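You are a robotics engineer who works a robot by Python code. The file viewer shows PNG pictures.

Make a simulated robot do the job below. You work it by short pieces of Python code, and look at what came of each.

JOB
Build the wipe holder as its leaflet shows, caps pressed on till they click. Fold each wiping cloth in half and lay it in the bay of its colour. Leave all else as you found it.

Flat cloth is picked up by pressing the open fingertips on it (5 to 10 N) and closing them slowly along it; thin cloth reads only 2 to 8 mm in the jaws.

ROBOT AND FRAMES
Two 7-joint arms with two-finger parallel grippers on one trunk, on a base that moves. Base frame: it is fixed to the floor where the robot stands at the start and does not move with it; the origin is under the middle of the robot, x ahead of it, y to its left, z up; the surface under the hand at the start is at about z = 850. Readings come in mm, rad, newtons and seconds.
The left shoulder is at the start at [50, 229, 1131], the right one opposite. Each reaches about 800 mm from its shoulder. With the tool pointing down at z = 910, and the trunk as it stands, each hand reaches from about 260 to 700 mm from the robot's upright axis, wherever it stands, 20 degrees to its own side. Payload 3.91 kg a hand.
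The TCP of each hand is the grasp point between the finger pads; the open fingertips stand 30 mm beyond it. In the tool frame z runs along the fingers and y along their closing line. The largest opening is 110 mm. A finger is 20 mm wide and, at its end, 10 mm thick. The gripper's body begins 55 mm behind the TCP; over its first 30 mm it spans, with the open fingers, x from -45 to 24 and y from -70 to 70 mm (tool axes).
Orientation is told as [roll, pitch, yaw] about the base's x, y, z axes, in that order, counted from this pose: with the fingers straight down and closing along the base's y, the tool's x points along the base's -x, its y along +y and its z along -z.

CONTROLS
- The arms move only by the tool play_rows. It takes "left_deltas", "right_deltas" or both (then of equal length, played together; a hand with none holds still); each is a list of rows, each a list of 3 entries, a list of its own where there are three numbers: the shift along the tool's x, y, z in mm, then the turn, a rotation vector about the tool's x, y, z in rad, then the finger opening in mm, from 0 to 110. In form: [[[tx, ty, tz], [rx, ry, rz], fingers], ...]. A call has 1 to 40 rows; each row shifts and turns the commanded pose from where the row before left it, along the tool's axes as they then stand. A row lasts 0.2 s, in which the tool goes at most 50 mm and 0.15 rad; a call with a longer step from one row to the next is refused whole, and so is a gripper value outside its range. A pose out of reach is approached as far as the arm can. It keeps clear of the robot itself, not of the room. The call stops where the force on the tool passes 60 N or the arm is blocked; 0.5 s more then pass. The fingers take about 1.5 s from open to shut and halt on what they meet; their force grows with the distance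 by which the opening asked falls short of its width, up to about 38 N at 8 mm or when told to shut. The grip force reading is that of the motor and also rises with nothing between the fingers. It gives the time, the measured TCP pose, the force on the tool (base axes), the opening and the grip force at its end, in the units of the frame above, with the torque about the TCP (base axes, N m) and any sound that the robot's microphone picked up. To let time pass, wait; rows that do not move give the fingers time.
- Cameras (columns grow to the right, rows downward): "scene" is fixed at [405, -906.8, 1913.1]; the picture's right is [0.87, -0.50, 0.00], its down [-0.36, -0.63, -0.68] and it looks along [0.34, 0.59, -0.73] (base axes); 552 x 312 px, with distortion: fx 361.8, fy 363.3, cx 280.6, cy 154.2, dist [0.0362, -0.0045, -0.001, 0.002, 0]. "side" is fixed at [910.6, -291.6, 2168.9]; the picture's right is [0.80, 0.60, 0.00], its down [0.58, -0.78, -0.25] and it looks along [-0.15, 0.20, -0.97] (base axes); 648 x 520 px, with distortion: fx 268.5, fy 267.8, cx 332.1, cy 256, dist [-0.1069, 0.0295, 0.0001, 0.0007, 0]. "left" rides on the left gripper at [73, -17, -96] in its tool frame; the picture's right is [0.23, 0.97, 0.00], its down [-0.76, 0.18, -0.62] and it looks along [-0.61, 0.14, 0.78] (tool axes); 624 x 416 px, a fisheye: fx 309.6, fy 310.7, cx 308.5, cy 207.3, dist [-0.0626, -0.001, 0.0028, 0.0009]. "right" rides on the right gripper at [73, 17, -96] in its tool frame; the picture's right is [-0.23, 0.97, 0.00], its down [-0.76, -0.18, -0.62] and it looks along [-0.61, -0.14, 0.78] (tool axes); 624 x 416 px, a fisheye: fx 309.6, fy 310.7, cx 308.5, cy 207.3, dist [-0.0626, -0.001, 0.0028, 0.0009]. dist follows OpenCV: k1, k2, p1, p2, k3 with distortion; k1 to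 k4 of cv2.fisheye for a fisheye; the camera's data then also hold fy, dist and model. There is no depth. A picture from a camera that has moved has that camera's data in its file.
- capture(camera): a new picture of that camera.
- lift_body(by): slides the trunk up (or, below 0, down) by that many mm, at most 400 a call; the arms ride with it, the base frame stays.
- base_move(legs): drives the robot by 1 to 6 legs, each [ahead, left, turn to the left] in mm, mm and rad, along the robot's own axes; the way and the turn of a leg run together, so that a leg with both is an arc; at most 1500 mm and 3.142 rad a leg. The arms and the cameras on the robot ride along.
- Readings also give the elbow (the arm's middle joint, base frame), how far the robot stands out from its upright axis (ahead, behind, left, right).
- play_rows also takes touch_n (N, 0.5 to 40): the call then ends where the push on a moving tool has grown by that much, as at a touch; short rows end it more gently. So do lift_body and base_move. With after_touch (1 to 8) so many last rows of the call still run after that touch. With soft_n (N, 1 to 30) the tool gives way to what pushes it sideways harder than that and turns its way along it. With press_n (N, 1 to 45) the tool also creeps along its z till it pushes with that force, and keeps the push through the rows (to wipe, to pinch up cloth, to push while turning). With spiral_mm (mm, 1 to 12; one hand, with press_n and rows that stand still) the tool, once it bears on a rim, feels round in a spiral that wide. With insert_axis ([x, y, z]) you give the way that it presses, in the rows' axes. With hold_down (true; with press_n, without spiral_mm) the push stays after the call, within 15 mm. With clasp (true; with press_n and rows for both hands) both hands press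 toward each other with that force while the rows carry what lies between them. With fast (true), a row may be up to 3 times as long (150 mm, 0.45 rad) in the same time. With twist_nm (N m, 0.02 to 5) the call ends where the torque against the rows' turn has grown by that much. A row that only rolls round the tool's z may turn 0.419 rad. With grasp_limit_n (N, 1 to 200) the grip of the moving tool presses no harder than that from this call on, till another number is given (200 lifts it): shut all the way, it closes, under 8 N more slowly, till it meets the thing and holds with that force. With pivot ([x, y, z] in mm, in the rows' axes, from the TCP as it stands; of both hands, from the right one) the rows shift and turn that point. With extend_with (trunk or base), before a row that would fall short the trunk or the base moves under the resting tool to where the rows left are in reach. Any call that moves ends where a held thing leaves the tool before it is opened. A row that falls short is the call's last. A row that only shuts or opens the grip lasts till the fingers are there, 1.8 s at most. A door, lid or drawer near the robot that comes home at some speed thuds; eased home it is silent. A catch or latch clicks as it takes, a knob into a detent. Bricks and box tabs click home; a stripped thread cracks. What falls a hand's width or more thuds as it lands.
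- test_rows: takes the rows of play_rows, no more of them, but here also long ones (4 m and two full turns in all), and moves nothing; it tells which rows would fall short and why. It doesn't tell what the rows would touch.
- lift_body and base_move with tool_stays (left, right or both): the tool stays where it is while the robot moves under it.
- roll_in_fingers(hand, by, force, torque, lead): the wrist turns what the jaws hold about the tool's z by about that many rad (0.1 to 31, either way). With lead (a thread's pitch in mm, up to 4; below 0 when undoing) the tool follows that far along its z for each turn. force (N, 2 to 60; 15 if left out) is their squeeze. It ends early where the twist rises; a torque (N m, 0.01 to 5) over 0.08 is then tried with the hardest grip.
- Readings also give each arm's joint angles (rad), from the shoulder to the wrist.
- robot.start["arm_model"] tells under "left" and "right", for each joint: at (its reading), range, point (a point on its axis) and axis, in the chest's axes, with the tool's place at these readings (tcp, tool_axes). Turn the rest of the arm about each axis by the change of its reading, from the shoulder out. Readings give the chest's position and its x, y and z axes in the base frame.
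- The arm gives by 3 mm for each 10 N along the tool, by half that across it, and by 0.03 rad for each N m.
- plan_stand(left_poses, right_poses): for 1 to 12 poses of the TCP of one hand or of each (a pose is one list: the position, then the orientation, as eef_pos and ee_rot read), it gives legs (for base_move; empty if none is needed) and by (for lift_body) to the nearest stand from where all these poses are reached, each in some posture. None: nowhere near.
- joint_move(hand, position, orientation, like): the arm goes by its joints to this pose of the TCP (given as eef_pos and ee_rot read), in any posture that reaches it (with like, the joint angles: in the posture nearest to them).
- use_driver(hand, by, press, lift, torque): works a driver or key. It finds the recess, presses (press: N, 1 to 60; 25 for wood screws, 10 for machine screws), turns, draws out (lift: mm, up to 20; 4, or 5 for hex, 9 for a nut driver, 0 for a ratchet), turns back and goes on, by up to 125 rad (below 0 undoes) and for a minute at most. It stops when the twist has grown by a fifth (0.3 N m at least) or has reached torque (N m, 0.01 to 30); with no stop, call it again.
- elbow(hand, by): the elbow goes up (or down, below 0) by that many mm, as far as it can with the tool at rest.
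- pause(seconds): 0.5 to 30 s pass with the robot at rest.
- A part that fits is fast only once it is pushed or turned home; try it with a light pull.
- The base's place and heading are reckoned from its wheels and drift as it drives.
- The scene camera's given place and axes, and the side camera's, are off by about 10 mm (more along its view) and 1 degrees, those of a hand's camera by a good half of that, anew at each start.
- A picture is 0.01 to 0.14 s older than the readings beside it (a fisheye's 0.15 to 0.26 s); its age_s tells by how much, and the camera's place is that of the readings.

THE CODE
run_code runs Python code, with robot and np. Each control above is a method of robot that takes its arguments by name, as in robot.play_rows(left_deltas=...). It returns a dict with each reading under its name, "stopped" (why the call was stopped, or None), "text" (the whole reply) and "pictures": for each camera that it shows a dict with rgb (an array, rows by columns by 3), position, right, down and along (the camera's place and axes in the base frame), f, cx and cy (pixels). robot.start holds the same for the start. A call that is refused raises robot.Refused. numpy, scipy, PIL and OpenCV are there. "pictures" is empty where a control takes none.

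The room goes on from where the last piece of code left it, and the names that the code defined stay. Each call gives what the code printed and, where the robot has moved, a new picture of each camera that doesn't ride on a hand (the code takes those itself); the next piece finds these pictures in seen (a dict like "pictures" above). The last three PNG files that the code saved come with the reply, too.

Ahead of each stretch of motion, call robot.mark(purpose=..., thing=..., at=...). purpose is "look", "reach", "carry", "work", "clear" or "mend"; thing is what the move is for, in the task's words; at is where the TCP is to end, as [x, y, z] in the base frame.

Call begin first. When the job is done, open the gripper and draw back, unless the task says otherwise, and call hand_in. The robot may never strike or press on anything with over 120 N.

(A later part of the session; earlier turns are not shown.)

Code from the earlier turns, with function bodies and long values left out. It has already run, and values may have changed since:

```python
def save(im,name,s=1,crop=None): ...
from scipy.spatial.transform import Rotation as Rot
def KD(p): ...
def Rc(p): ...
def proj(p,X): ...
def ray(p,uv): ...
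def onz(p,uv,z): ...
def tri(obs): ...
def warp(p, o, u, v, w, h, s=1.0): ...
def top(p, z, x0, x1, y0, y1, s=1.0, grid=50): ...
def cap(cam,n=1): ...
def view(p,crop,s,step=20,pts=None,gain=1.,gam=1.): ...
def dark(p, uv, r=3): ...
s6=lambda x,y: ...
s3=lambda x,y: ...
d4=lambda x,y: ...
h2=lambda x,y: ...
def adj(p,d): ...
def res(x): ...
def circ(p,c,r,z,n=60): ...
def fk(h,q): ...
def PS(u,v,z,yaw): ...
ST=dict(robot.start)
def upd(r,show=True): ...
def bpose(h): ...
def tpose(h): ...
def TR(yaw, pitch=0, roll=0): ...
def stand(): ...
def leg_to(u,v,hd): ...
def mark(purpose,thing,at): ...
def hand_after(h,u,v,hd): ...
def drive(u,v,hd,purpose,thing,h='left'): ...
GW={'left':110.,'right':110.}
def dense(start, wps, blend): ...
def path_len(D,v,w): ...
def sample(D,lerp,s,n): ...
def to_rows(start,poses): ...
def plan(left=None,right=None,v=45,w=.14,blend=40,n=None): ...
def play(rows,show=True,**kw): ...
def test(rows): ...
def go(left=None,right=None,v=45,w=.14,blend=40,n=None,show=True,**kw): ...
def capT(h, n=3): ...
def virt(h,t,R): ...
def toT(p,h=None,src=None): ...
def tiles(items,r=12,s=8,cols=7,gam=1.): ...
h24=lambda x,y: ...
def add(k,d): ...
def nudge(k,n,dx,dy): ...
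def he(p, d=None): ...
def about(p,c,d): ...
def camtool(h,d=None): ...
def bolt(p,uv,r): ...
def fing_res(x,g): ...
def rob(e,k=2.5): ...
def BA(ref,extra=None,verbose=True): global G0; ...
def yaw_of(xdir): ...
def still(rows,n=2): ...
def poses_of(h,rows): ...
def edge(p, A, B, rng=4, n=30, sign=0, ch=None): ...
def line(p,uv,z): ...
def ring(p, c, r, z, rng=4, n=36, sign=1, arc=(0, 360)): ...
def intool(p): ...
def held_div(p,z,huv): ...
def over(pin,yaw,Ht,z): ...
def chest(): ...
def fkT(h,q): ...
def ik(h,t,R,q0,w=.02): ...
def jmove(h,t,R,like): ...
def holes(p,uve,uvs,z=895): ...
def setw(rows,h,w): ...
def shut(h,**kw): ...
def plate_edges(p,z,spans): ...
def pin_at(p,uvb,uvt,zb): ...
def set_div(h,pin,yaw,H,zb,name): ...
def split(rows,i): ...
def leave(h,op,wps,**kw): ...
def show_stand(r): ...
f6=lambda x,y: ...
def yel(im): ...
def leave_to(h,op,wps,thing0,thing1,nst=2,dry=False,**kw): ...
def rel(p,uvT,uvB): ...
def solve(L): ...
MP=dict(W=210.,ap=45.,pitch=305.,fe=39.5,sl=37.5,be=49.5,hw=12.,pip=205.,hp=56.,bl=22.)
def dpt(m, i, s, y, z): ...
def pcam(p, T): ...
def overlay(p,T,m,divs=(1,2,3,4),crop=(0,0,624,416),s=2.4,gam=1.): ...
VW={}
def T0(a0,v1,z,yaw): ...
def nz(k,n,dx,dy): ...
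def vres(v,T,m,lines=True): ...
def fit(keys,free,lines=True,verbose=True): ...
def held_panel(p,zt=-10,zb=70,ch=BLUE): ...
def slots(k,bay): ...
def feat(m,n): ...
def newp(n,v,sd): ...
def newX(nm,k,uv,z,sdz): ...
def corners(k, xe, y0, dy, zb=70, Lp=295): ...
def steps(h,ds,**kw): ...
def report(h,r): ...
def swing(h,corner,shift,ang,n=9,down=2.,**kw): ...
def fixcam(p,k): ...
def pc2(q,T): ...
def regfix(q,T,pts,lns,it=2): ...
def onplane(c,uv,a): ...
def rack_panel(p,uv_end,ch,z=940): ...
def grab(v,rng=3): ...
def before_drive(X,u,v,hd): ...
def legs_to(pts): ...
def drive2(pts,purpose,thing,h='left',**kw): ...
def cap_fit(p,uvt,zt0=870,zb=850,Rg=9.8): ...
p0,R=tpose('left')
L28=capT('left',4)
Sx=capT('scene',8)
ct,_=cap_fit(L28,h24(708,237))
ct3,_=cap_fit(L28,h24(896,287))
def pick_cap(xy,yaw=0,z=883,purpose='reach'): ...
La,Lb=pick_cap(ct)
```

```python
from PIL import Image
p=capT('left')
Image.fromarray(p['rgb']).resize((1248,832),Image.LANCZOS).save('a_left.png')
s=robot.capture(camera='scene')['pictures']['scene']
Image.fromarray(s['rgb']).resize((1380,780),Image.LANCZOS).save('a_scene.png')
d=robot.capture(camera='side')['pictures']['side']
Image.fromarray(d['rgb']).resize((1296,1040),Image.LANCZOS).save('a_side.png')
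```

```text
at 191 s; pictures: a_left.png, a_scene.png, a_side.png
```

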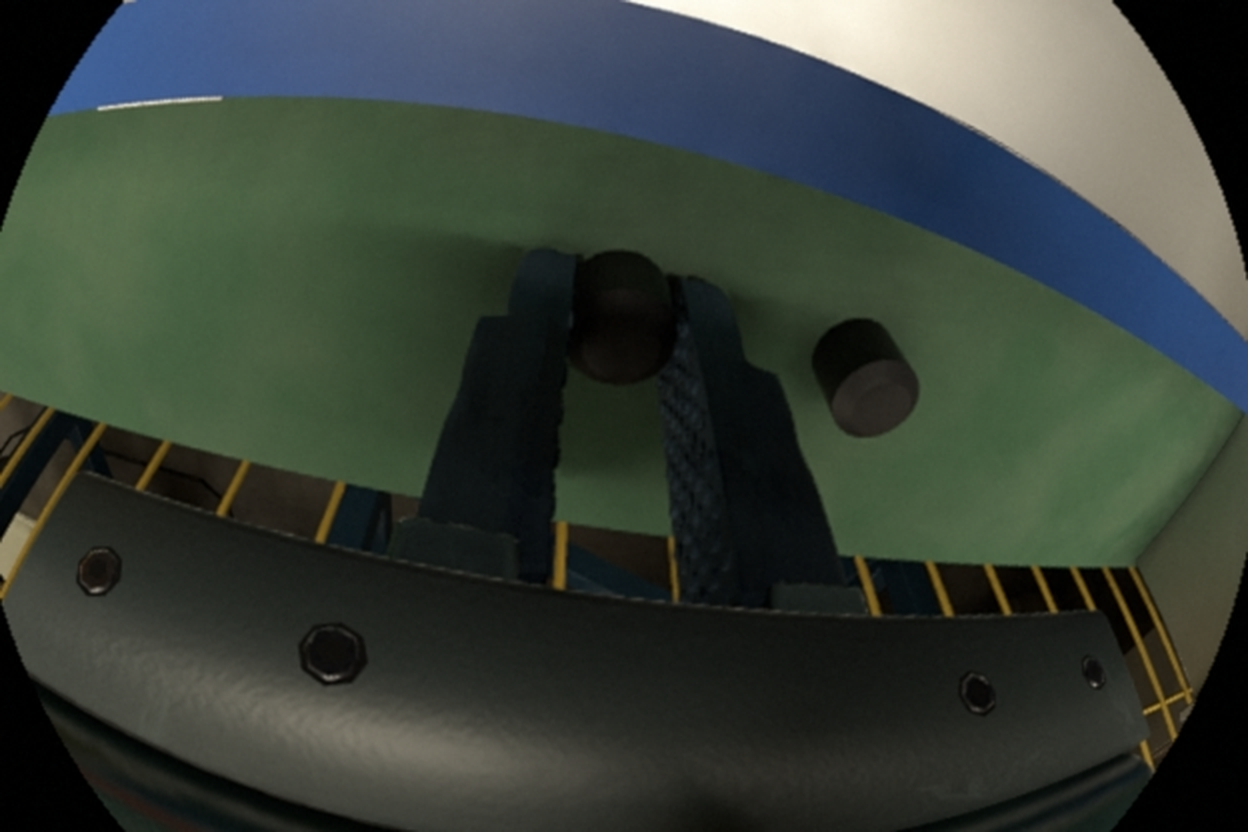

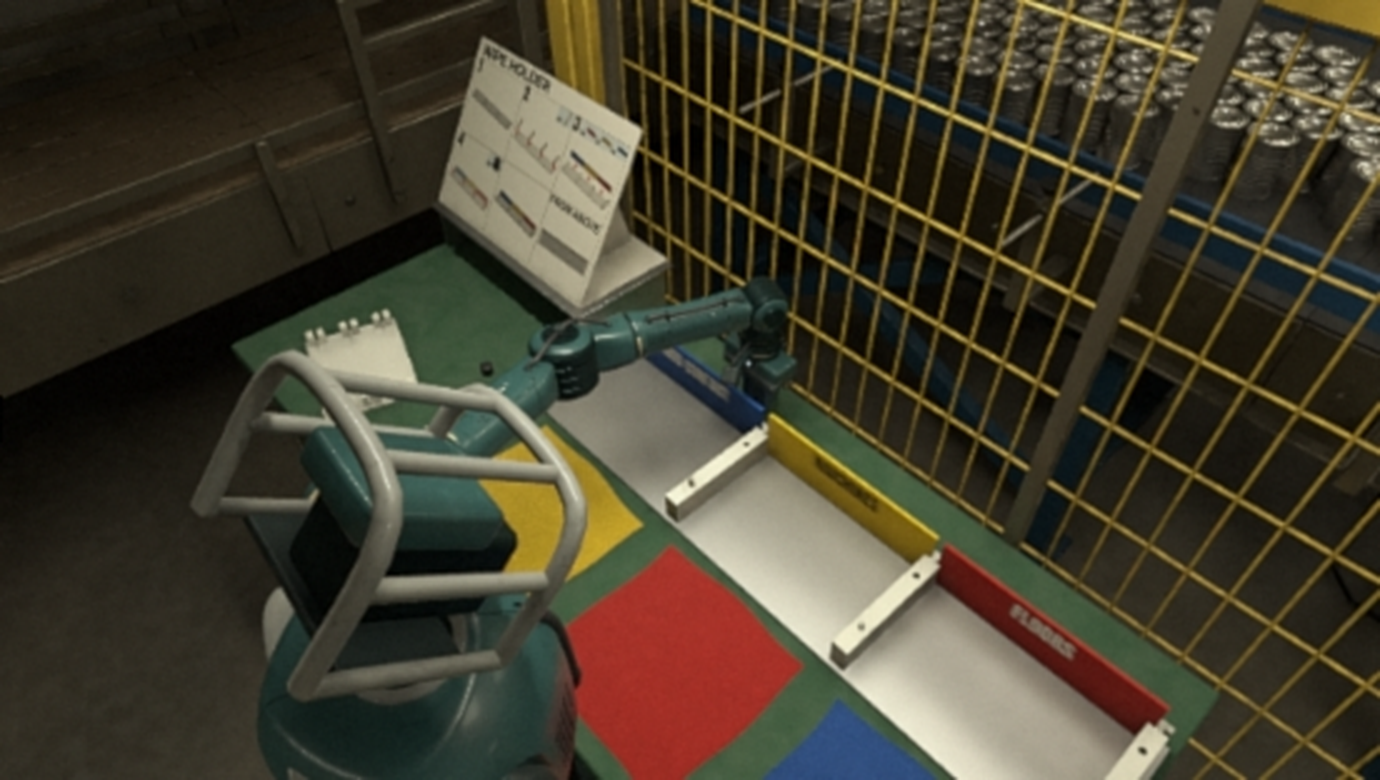

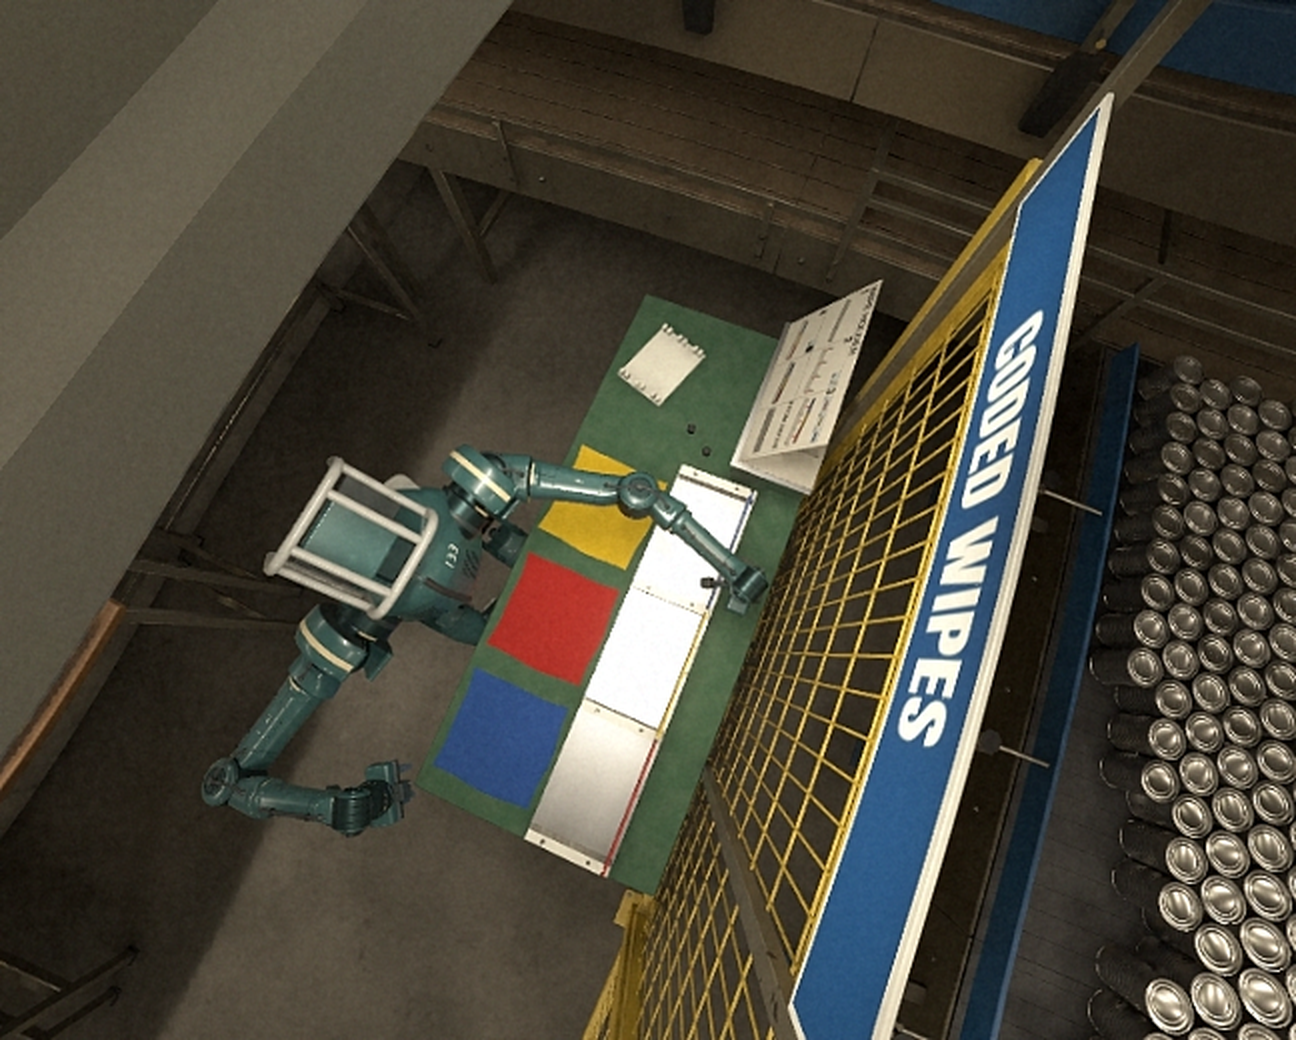

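```python
p0,R0=tpose('left'); R=TR(0)
g=np.array([724,-698,978.])
rows=plan(left=[(p0+[0,0,108],R),(np.array([800,-520,998.]),R),(g+[0,0,6],R),(g,R)],v=42,blend=22)
t=test(rows)
if 'every row is in reach' in t['text']:
    mark('carry','cap',g); r=play(still(rows,2)); 
    P1=capT('left',4); save(view(P1,(200,40,420,220),5,gam=.7),'a.png'); save(P1,'b.png',2)
```

```text
test 14 rows: every row is in reach
t 193.9 stopped: None
left [ 723.4 -697.4  979.5] [-0.29  0.23 -0.07] F [0.2 0.  0. ] w 19.3 g 38.2 q [ 1.53  0.06 -1.36  1.17  1.46 -1.74  1.37]
right [ 425.1 -972.2 1029.9] [ 0.4   0.29 32.13] F [-0.  -0.2  0. ] w 45.5 g 0.1 q [ 1.62  1.56 -1.28  2.22  1.79 -1.84 -0.16]
["left joints allow a turn about the tool's z of: [4.363, -1.571]", 'stops so far: 2']
at 194 s; pictures: scene, side, a.png, b.png
```

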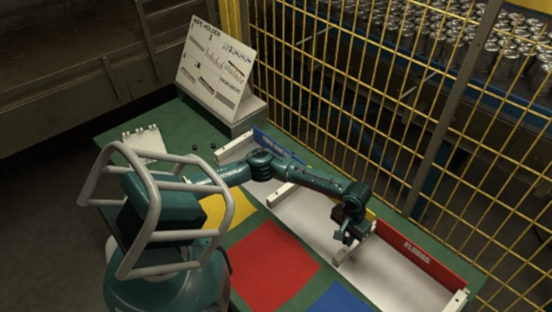

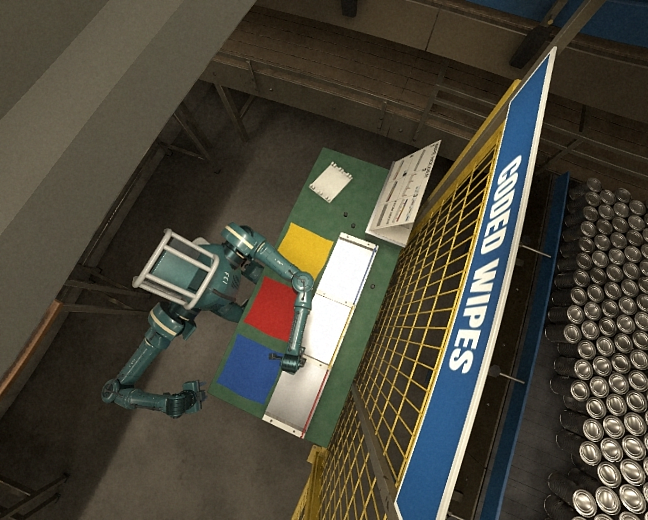

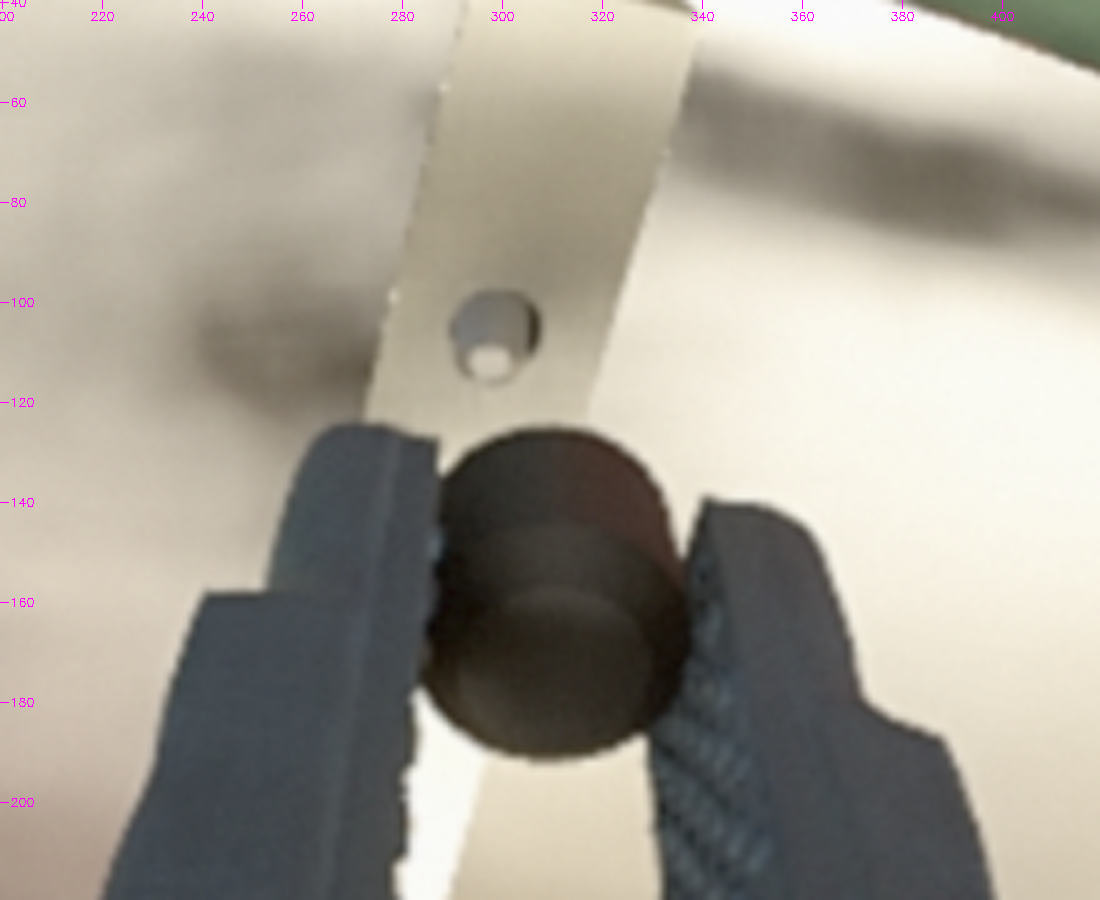

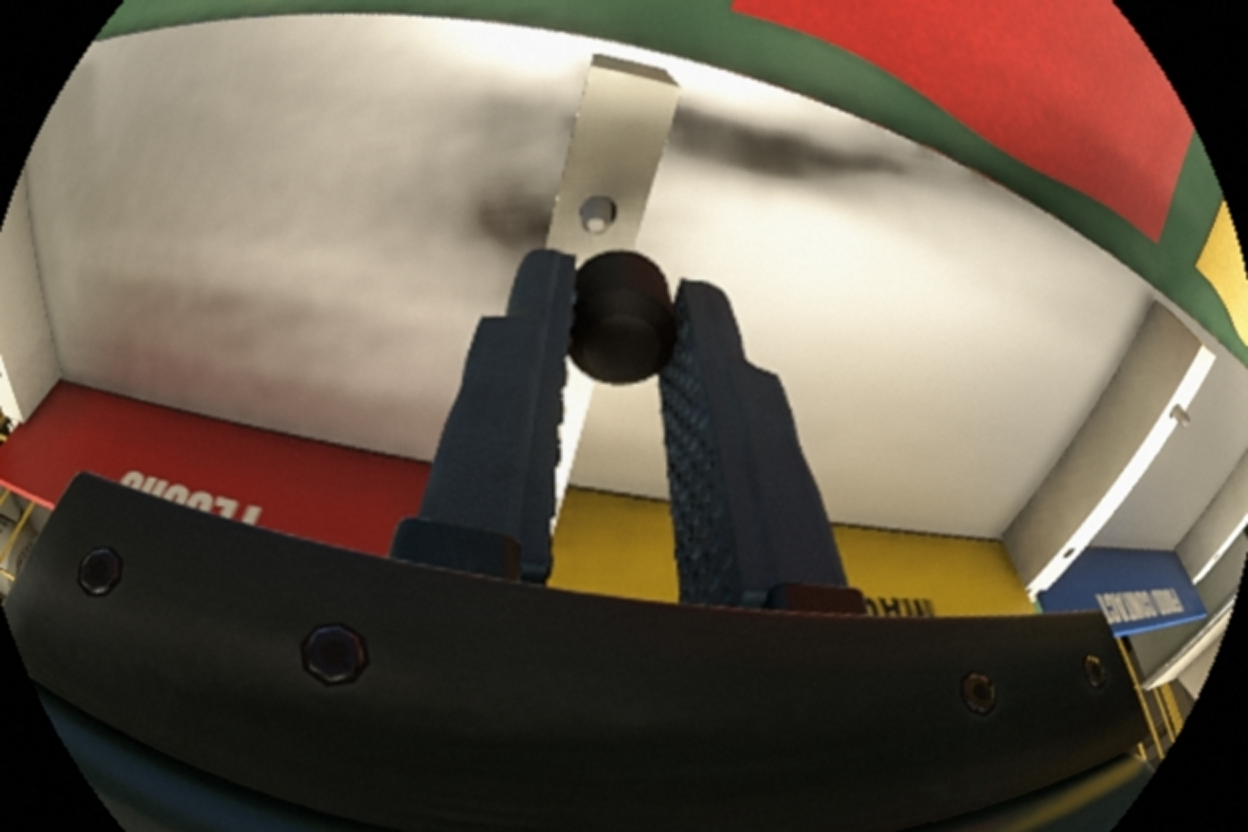

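```python
q=he(P1)
pt=onz(q,[(297.3,111.7)],911.5)[0]; print(pt)
c,r_,e=ring(q,pt[:2],2.0,911.5,2.5,sign=-1); print('pin top ring',c,r_,e, proj(q,np.r_[c,911.5]))
ct=intool(P1)
def cap_in_hand(P,zb=32.,zt=12.,x0=(0,0)):
    ct=intool(P)
    # silhouette: near arc of the base, far arc of the shoulder
    dv=np.array(x0)-ct['position'][:2]; a0=np.degrees(np.arctan2(-dv[1],-dv[0]))
    cb,rb,e=ring(ct,np.array(x0,float),10,zb,3,sign=1,arc=(a0-60,a0+60))
    return cb,rb,e
print(cap_in_hand(P1))
a=np.radians(np.arange(0,360,15))
pts=np.vstack([proj(ct,np.c_[10*np.cos(a),10*np.sin(a),np.full(len(a),32)]),proj(ct,np.c_[7*np.cos(a),7*np.sin(a),np.full(len(a),12)]),proj(ct,np.c_[10*np.cos(a),10*np.sin(a),np.full(len(a),17)])])
save(view(P1,(265,85,355,200),10,gam=.55,pts=pts),'a.png')
save(view(P1,(265,85,355,200),10,gam=.55),'b.png')
print(onz(ct,[(310.3,171.5)],12))
```

```text
[ 721.34714433 -703.90562887  911.5       ]
pin top ring [ 721.39497838 -703.79866609] 1.839940729442587 0.1327941317468292 [[297.48563985 111.82637864]]
(array([ 1.92122659, -0.27862283]), np.float64(9.906826551923787), np.float64(0.04875294051268941))
[[ 2.66673478 -0.3304565  12.        ]]
at 194 s; pictures: a.png, b.png
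```

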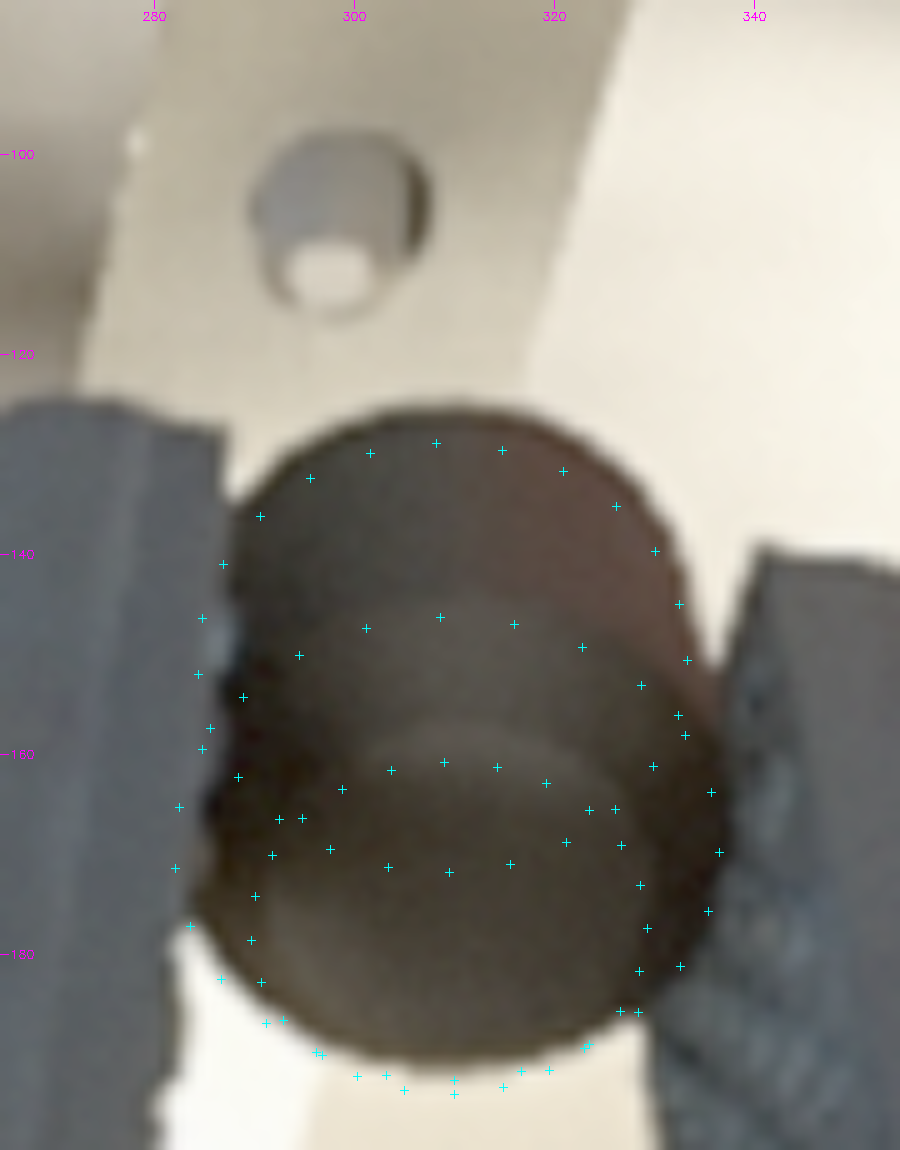

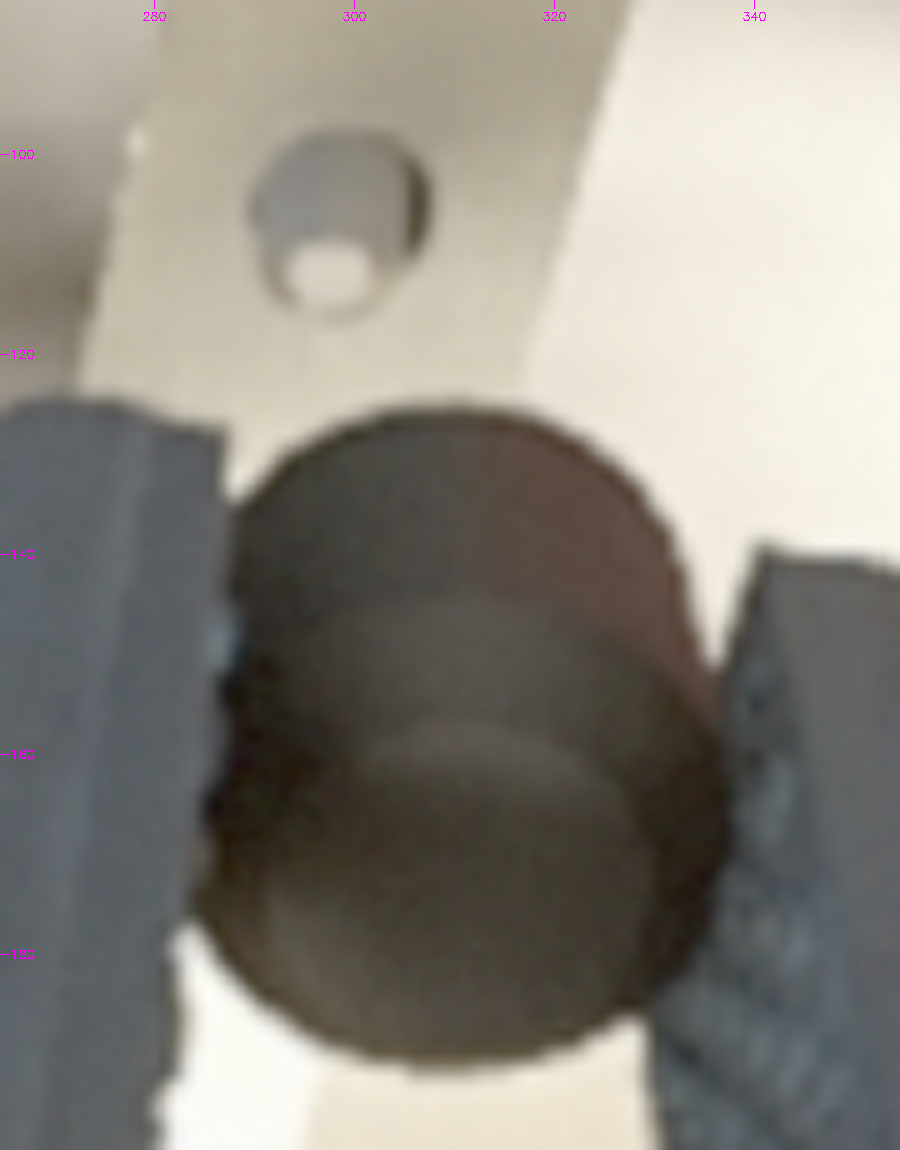

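```python
k=list(VW)[-1]; print(list(VW)); 
for k in list(VW)[-3:]: print(k,VW[k]['pts'],VW[k]['ln'],VW[k]['T'])
T=np.r_[677,-87.,855,0,0,np.radians(-.17)]
T[:2]+=(np.r_[c,0]-(T[:3]+Rot.from_rotvec(T[3:]).apply(feat(MP,'T:3'))))[:2]
print(T)
save(overlay(P1,T,MP),'a.png')
```

```text
['L14', 'R12', 'R16', 'R19', 'R7', 'R14', 'R17', 'L10', 'L6', 'L15', 'L18', 'L19', 'L20', 'L22', 'L26', 'L27']
L22 {'hs:2': array([199.24318853,  94.79843322]), 'he:2': array([156.55833333, 196.90833333]), 'T:2': (153.04166666666669, 202.625), 'sR:2': array([232.45833333,  55.95833333]), 'pip:2': (390.5416666666667, 122.625), 'hs:3': array([464.50355079, 250.96594769])} ['back:-345:-590', 'front:-60:-270', 'front:-345:-385', 'front:-480:-570', 'F:2', 'R:2:-30:135', 'L:2:-35:-10', 'L:3:70:140', 'R:3:70:135', 'E:3'] [692.84149153 -92.13287973 852.12867232  -0.00519072   0.00402025  -0.02069449]
L26 {'hs:3': array([225.7421509 , 249.27352316]), 'he:3': (126.375, 228.45833333333334)} ['front:-395:-590', 'F:3', 'L:3:-35:-8', 'L:3:10:125', 'R:3:15:125', 'tfar:-400:-700'] [680.45563938 -86.30335554 854.46384341  -0.00191067  -0.00070391  -0.00330866]
L27 {'hs:3': array([222.96215837, 277.23807522])} ['front:-410:-590', 'F:3', 'L:3:-35:-8', 'L:3:10:115', 'tfar:-420:-700'] [679.99498435 -86.58088926 853.93632966  -0.00274401  -0.00150082  -0.00278789]
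[678.70656993 -86.80478215 855.           0.           0.          -0.00296706]
at 194 s; pictures: a.png
```

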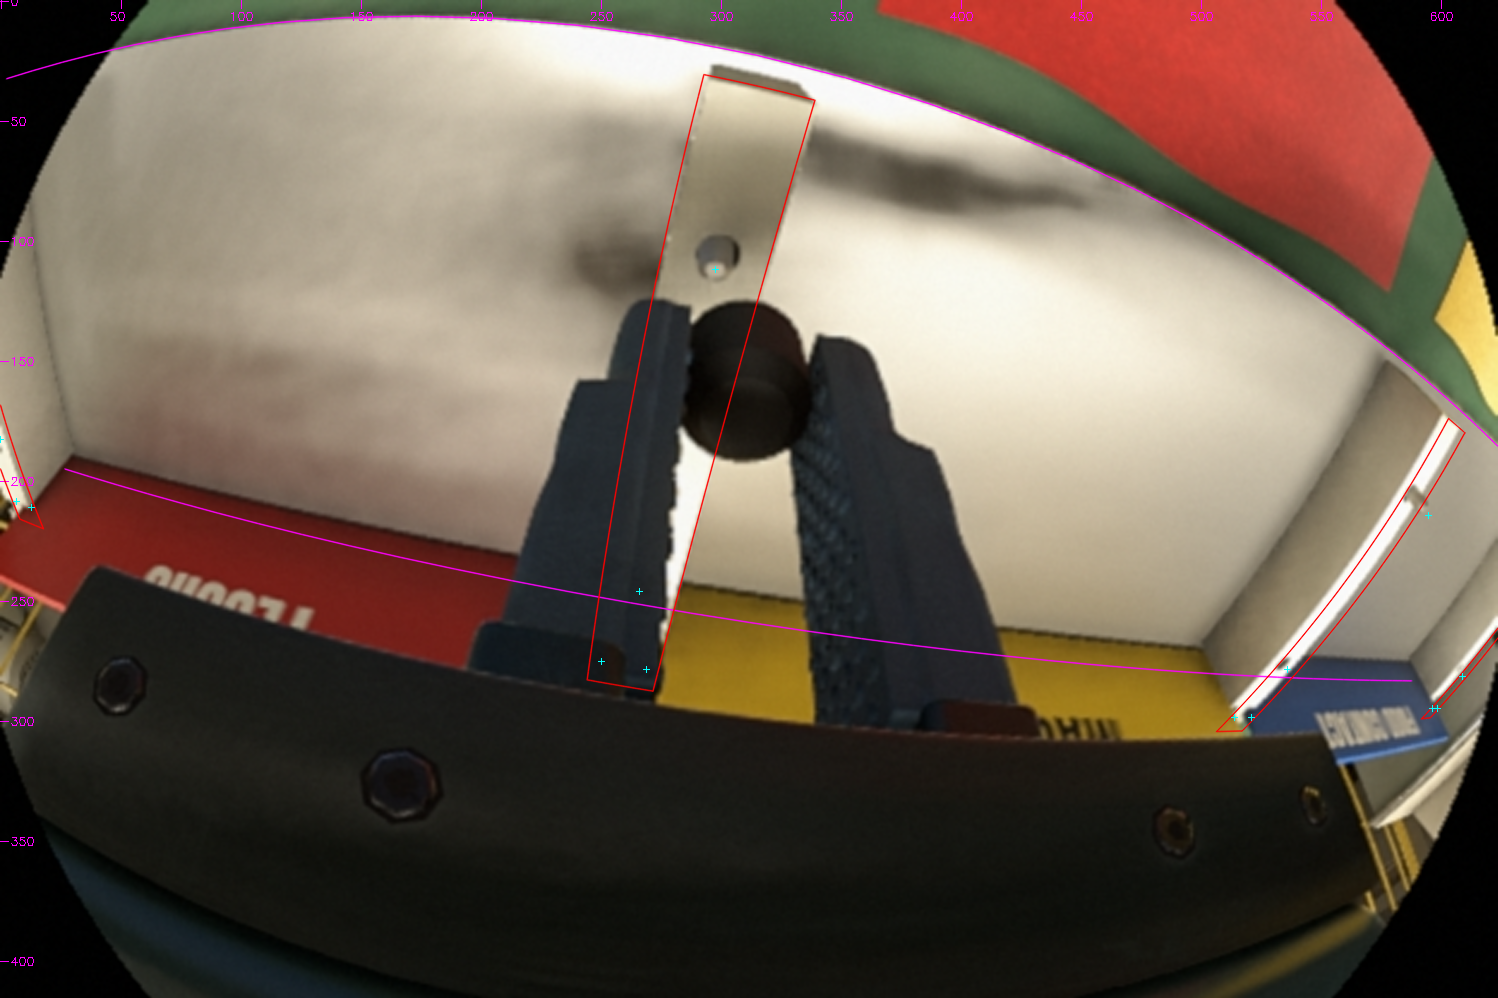

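```python
def pin_fit(name,P,i,uvt,T,ln,pts={}):
    q=he(P); pt=onz(q,[uvt],911.5)[0]; c,r_,e=ring(q,pt[:2],1.9,911.5,2.5,sign=-1); uv=proj(q,np.r_[c,911.5])[0]; print('ring',c.round(2),round(r_,2),round(e,2),uv.round(1))
    if np.linalg.norm(uv-uvt)>1.5: uv=np.array(uvt); c=pt[:2]
    T=T.copy(); T[:2]+=(np.r_[c,0]-(T[:3]+Rot.from_rotvec(T[3:]).apply(feat(MP,f'T:{i}'))))[:2]
    VW[name]=dict(p=P,T=T,pts={f'T:{i}':uv,**pts},ln=ln,ed={})
    for rng in(4,2.5):
        grab(VW[name],rng); fit([name],[],verbose=rng<3)
    T=VW[name]['T']; X=T[:3]+Rot.from_rotvec(T[3:]).apply(feat(MP,f'T:{i}')); X=onz(q,[uv],X[2])[0]; print('pin',X.round(2)); return X,T
X3,T3=pin_fit('C3',P1,3,(297.4,111.8),T,['front:-380:-590','front:-640:-800','F:3','L:3:-35:5','R:3:-35:5','R:2:-30:-10','R:2:15:100'],{'hs:2':dark(P1,(535,276),2)})
save(overlay(P1,T3,MP),'a.png')
```

```text
ring [ 721.4  -703.79] 1.84 0.11 [297.5 111.8]
cost 34.5 {}
C3 [678.9 -86.6 848.7] [-0.44  0.62 -0.16] {'T:3': [1.0, 0.4], 'hs:2': [0.1, -0.8], 'front:-380:-590': (0.53, 0.21), 'front:-640:-800': (0.11, 0.16), 'F:3': (0.32, 0.08), 'L:3:-35:5': (-0.45, 0.29), 'R:3:-35:5': (-0.06, 0.57), 'R:2:-30:-10': (0.34, 0.05), 'R:2:15:100': (-0.12, 0.16)}
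pin [ 722.15 -703.68  909.48]
at 194 s; pictures: a.png
```

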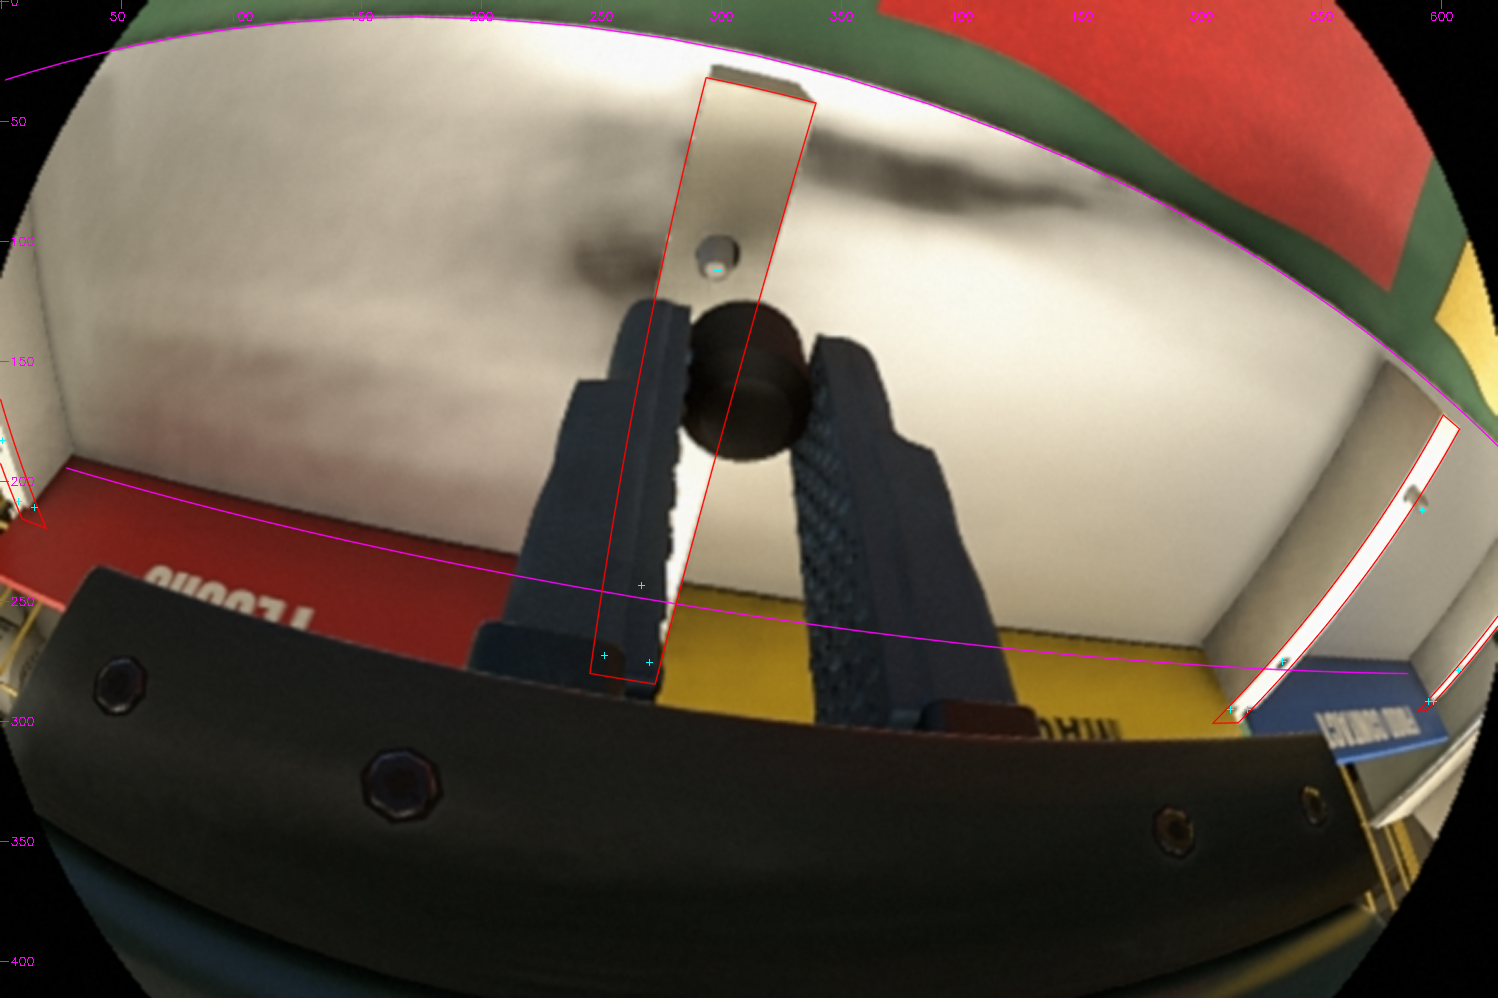

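```python
R=TR(0); g=np.array([724.2,-703.4,946.])
mark('carry','cap',g-[0,0,15]); r=play(still(plan(left=[(g+[0,0,8],R),(g,R)],v=14,blend=6),2),show=False); report('left',r)
P2=capT('left',4)
VW['C3b']=dict(p=P2,T=T3.copy(),pts={},ln=['front:-380:-590','front:-640:-800','F:3','L:3:-35:-18','R:3:-35:-18','R:2:-30:-10','R:2:15:100'],ed={})
for rng in(4,2.5): grab(VW['C3b'],rng); fit(['C3b'],[],verbose=rng<3)
Tb=VW['C3b']['T']; f3=lambda T:T[:3]+Rot.from_rotvec(T[3:]).apply(feat(MP,'T:3'))
print(f3(T3),f3(Tb),X3+f3(Tb)-f3(T3)); print(cap_in_hand(P2))
save(overlay(P2,Tb,MP),'a.png')
```

```text
None [ 724.3 -703.3  946.6] [ 0.11 -0.11 -0.07] F [-0.4 -0.4  0.5] T [ 0.03 -0.02  0.  ] 19.3 []
cost 15.6 {}
C3b [677.2 -85.7 849.4] [-0.47  0.93  0.01] {'front:-380:-590': (0.11, 0.26), 'front:-640:-800': (0.22, 0.12), 'F:3': (0.25, 0.18), 'L:3:-35:-18': (0.03, 0.39), 'R:3:-35:-18': (-0.06, 0.27), 'R:2:-30:-10': (0.28, 0.06), 'R:2:15:100': (-0.36, 0.2)}
[ 722.2606141  -703.10470162  909.47613397] [ 722.71652023 -702.0424043   910.19094745] [ 722.60718476 -702.6173007   910.19094745]
(array([ 1.80099346, -0.24636011]), np.float64(10.083805006717046), np.float64(0.06459587940680134))
at 195 s; pictures: scene, side, a.png
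```

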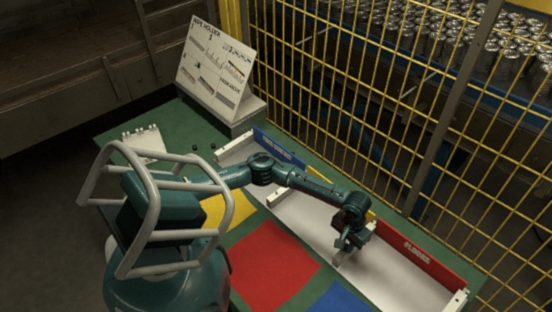

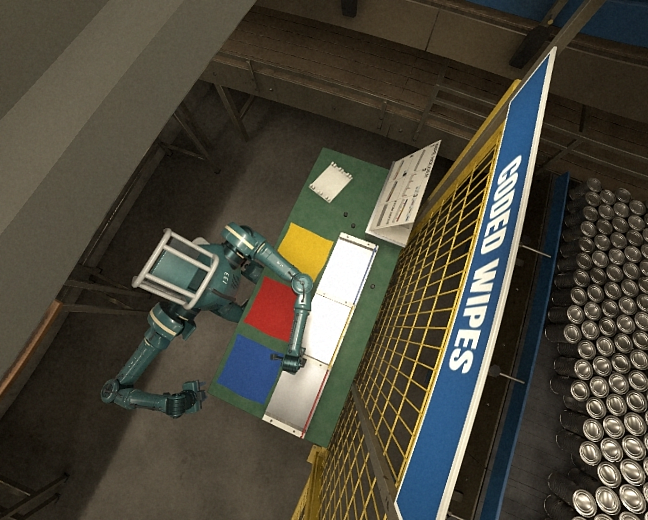

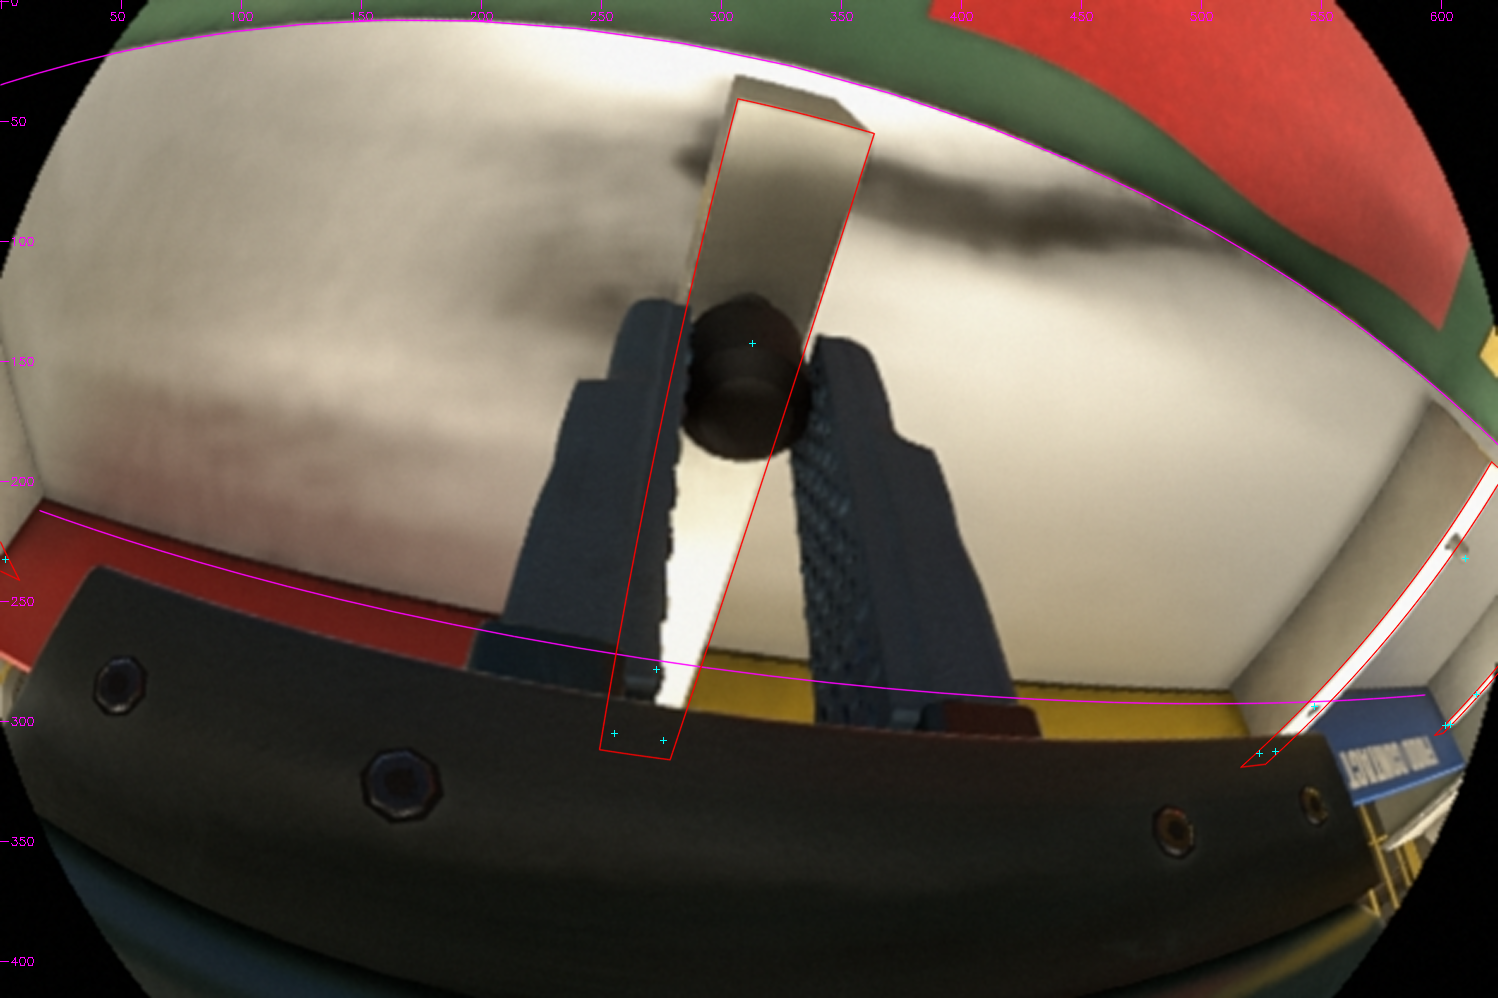

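```python
mark('work','cap',[724.5,-702.6,930.5])
r=steps('left',[[.2,.7,-3]]+[[0,0,-2.5]]*6,touch_n=8); print(r['text'])
```

```text
stopped in row 3 (left hand): the force on the tool changed by as much as was asked; the commanded pose now lies on the row's line, as far along as the tool got [ 724.4 -703.3  946.5] [ 0.   -0.23 -0.07] F [ 0.3 -0.4  2.5] T [ 0.03 -0.02  0.  ] 19.3 []
time: 196.3
left_eef_pos: [873.0, -507.2, 946.5]
left_ee_rot: [0.0, -0.004, 0.243]
left_contact_force: [0.4, -0.3, 2.5]
left_wrist_torque: [0.03, -0.01, 0.0]
left_width: 19.3
left_gripper_force: 38.2
left_joint angles: [1.484, 0.049, -1.41, 1.145, 1.422, -1.676, 1.363]
left_elbow: [725.0, -246.8, 1108.0]
right_eef_pos: [647.4, -840.7, 1029.9]
right_ee_rot: [0.007, 0.005, 0.805]
right_contact_force: [-0.4, -0.1, 0.3]
right_wrist_torque: [0.01, -0.06, 0.01]
right_width: 45.5
right_gripper_force: 0.2
right_joint angles: [1.618, 1.566, -1.286, 2.222, 1.782, -1.84, -0.157]
right_elbow: [406.9, -999.2, 1138.0]
left joints allow a turn about the tool's z of: [4.363, -1.571]
trunk travel left (down, up): [-352.0, 151.0]
robot x, y, heading: [357.3, -458.9, -0.038]
stands out: [570.0, 300.0, 300.0, 600.0]
chest position: [356.8, -457.8, 1131.9]
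chest axes: [[0.9993, -0.0381, 0.0002], [0.0381, 0.9993, 0.0], [-0.0002, 0.0, 1.0]]
stops so far: 2
stopped in row 3 (left hand): the force on the tool changed by as much as was asked; the commanded pose now lies on the row's line, as far along as the tool got
at 196 s; pictures: scene, side
```

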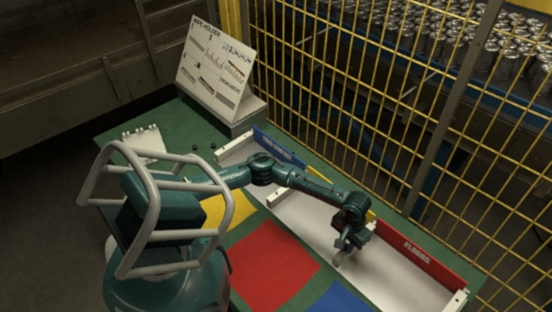

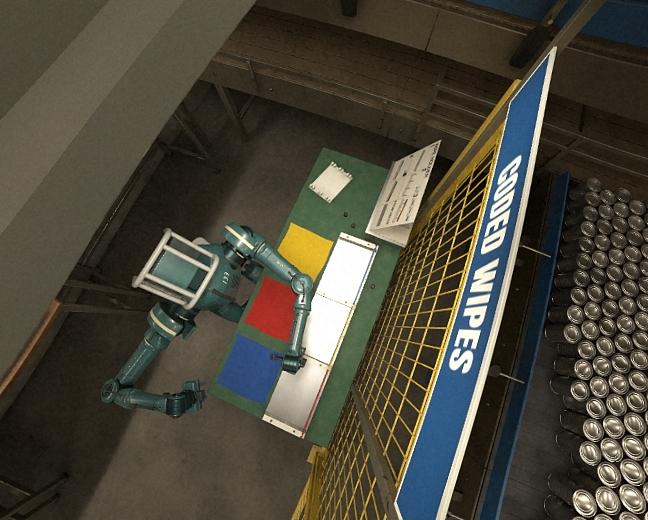

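```python
P3=capT('left',4); Pr=capT('right',6)
q=he(Pr); uv=proj(q,[722.6,-702.7,910])[0]; print(uv)
save(Pr,'b.png',2)
x,y=int(uv[0]),int(uv[1])
save(view(Pr,(max(0,x-40),max(0,y-35),min(624,x+40),min(416,y+35)),12,step=10,gam=.7),'c.png')
save(np.hstack([view(P2,(270,100,350,200),8,gam=.5),view(P3,(270,100,350,200),8,gam=.5)]),'a.png')
```

```text
[405.26624585 341.86275293]
at 196 s; pictures: b.png, c.png, a.png
```

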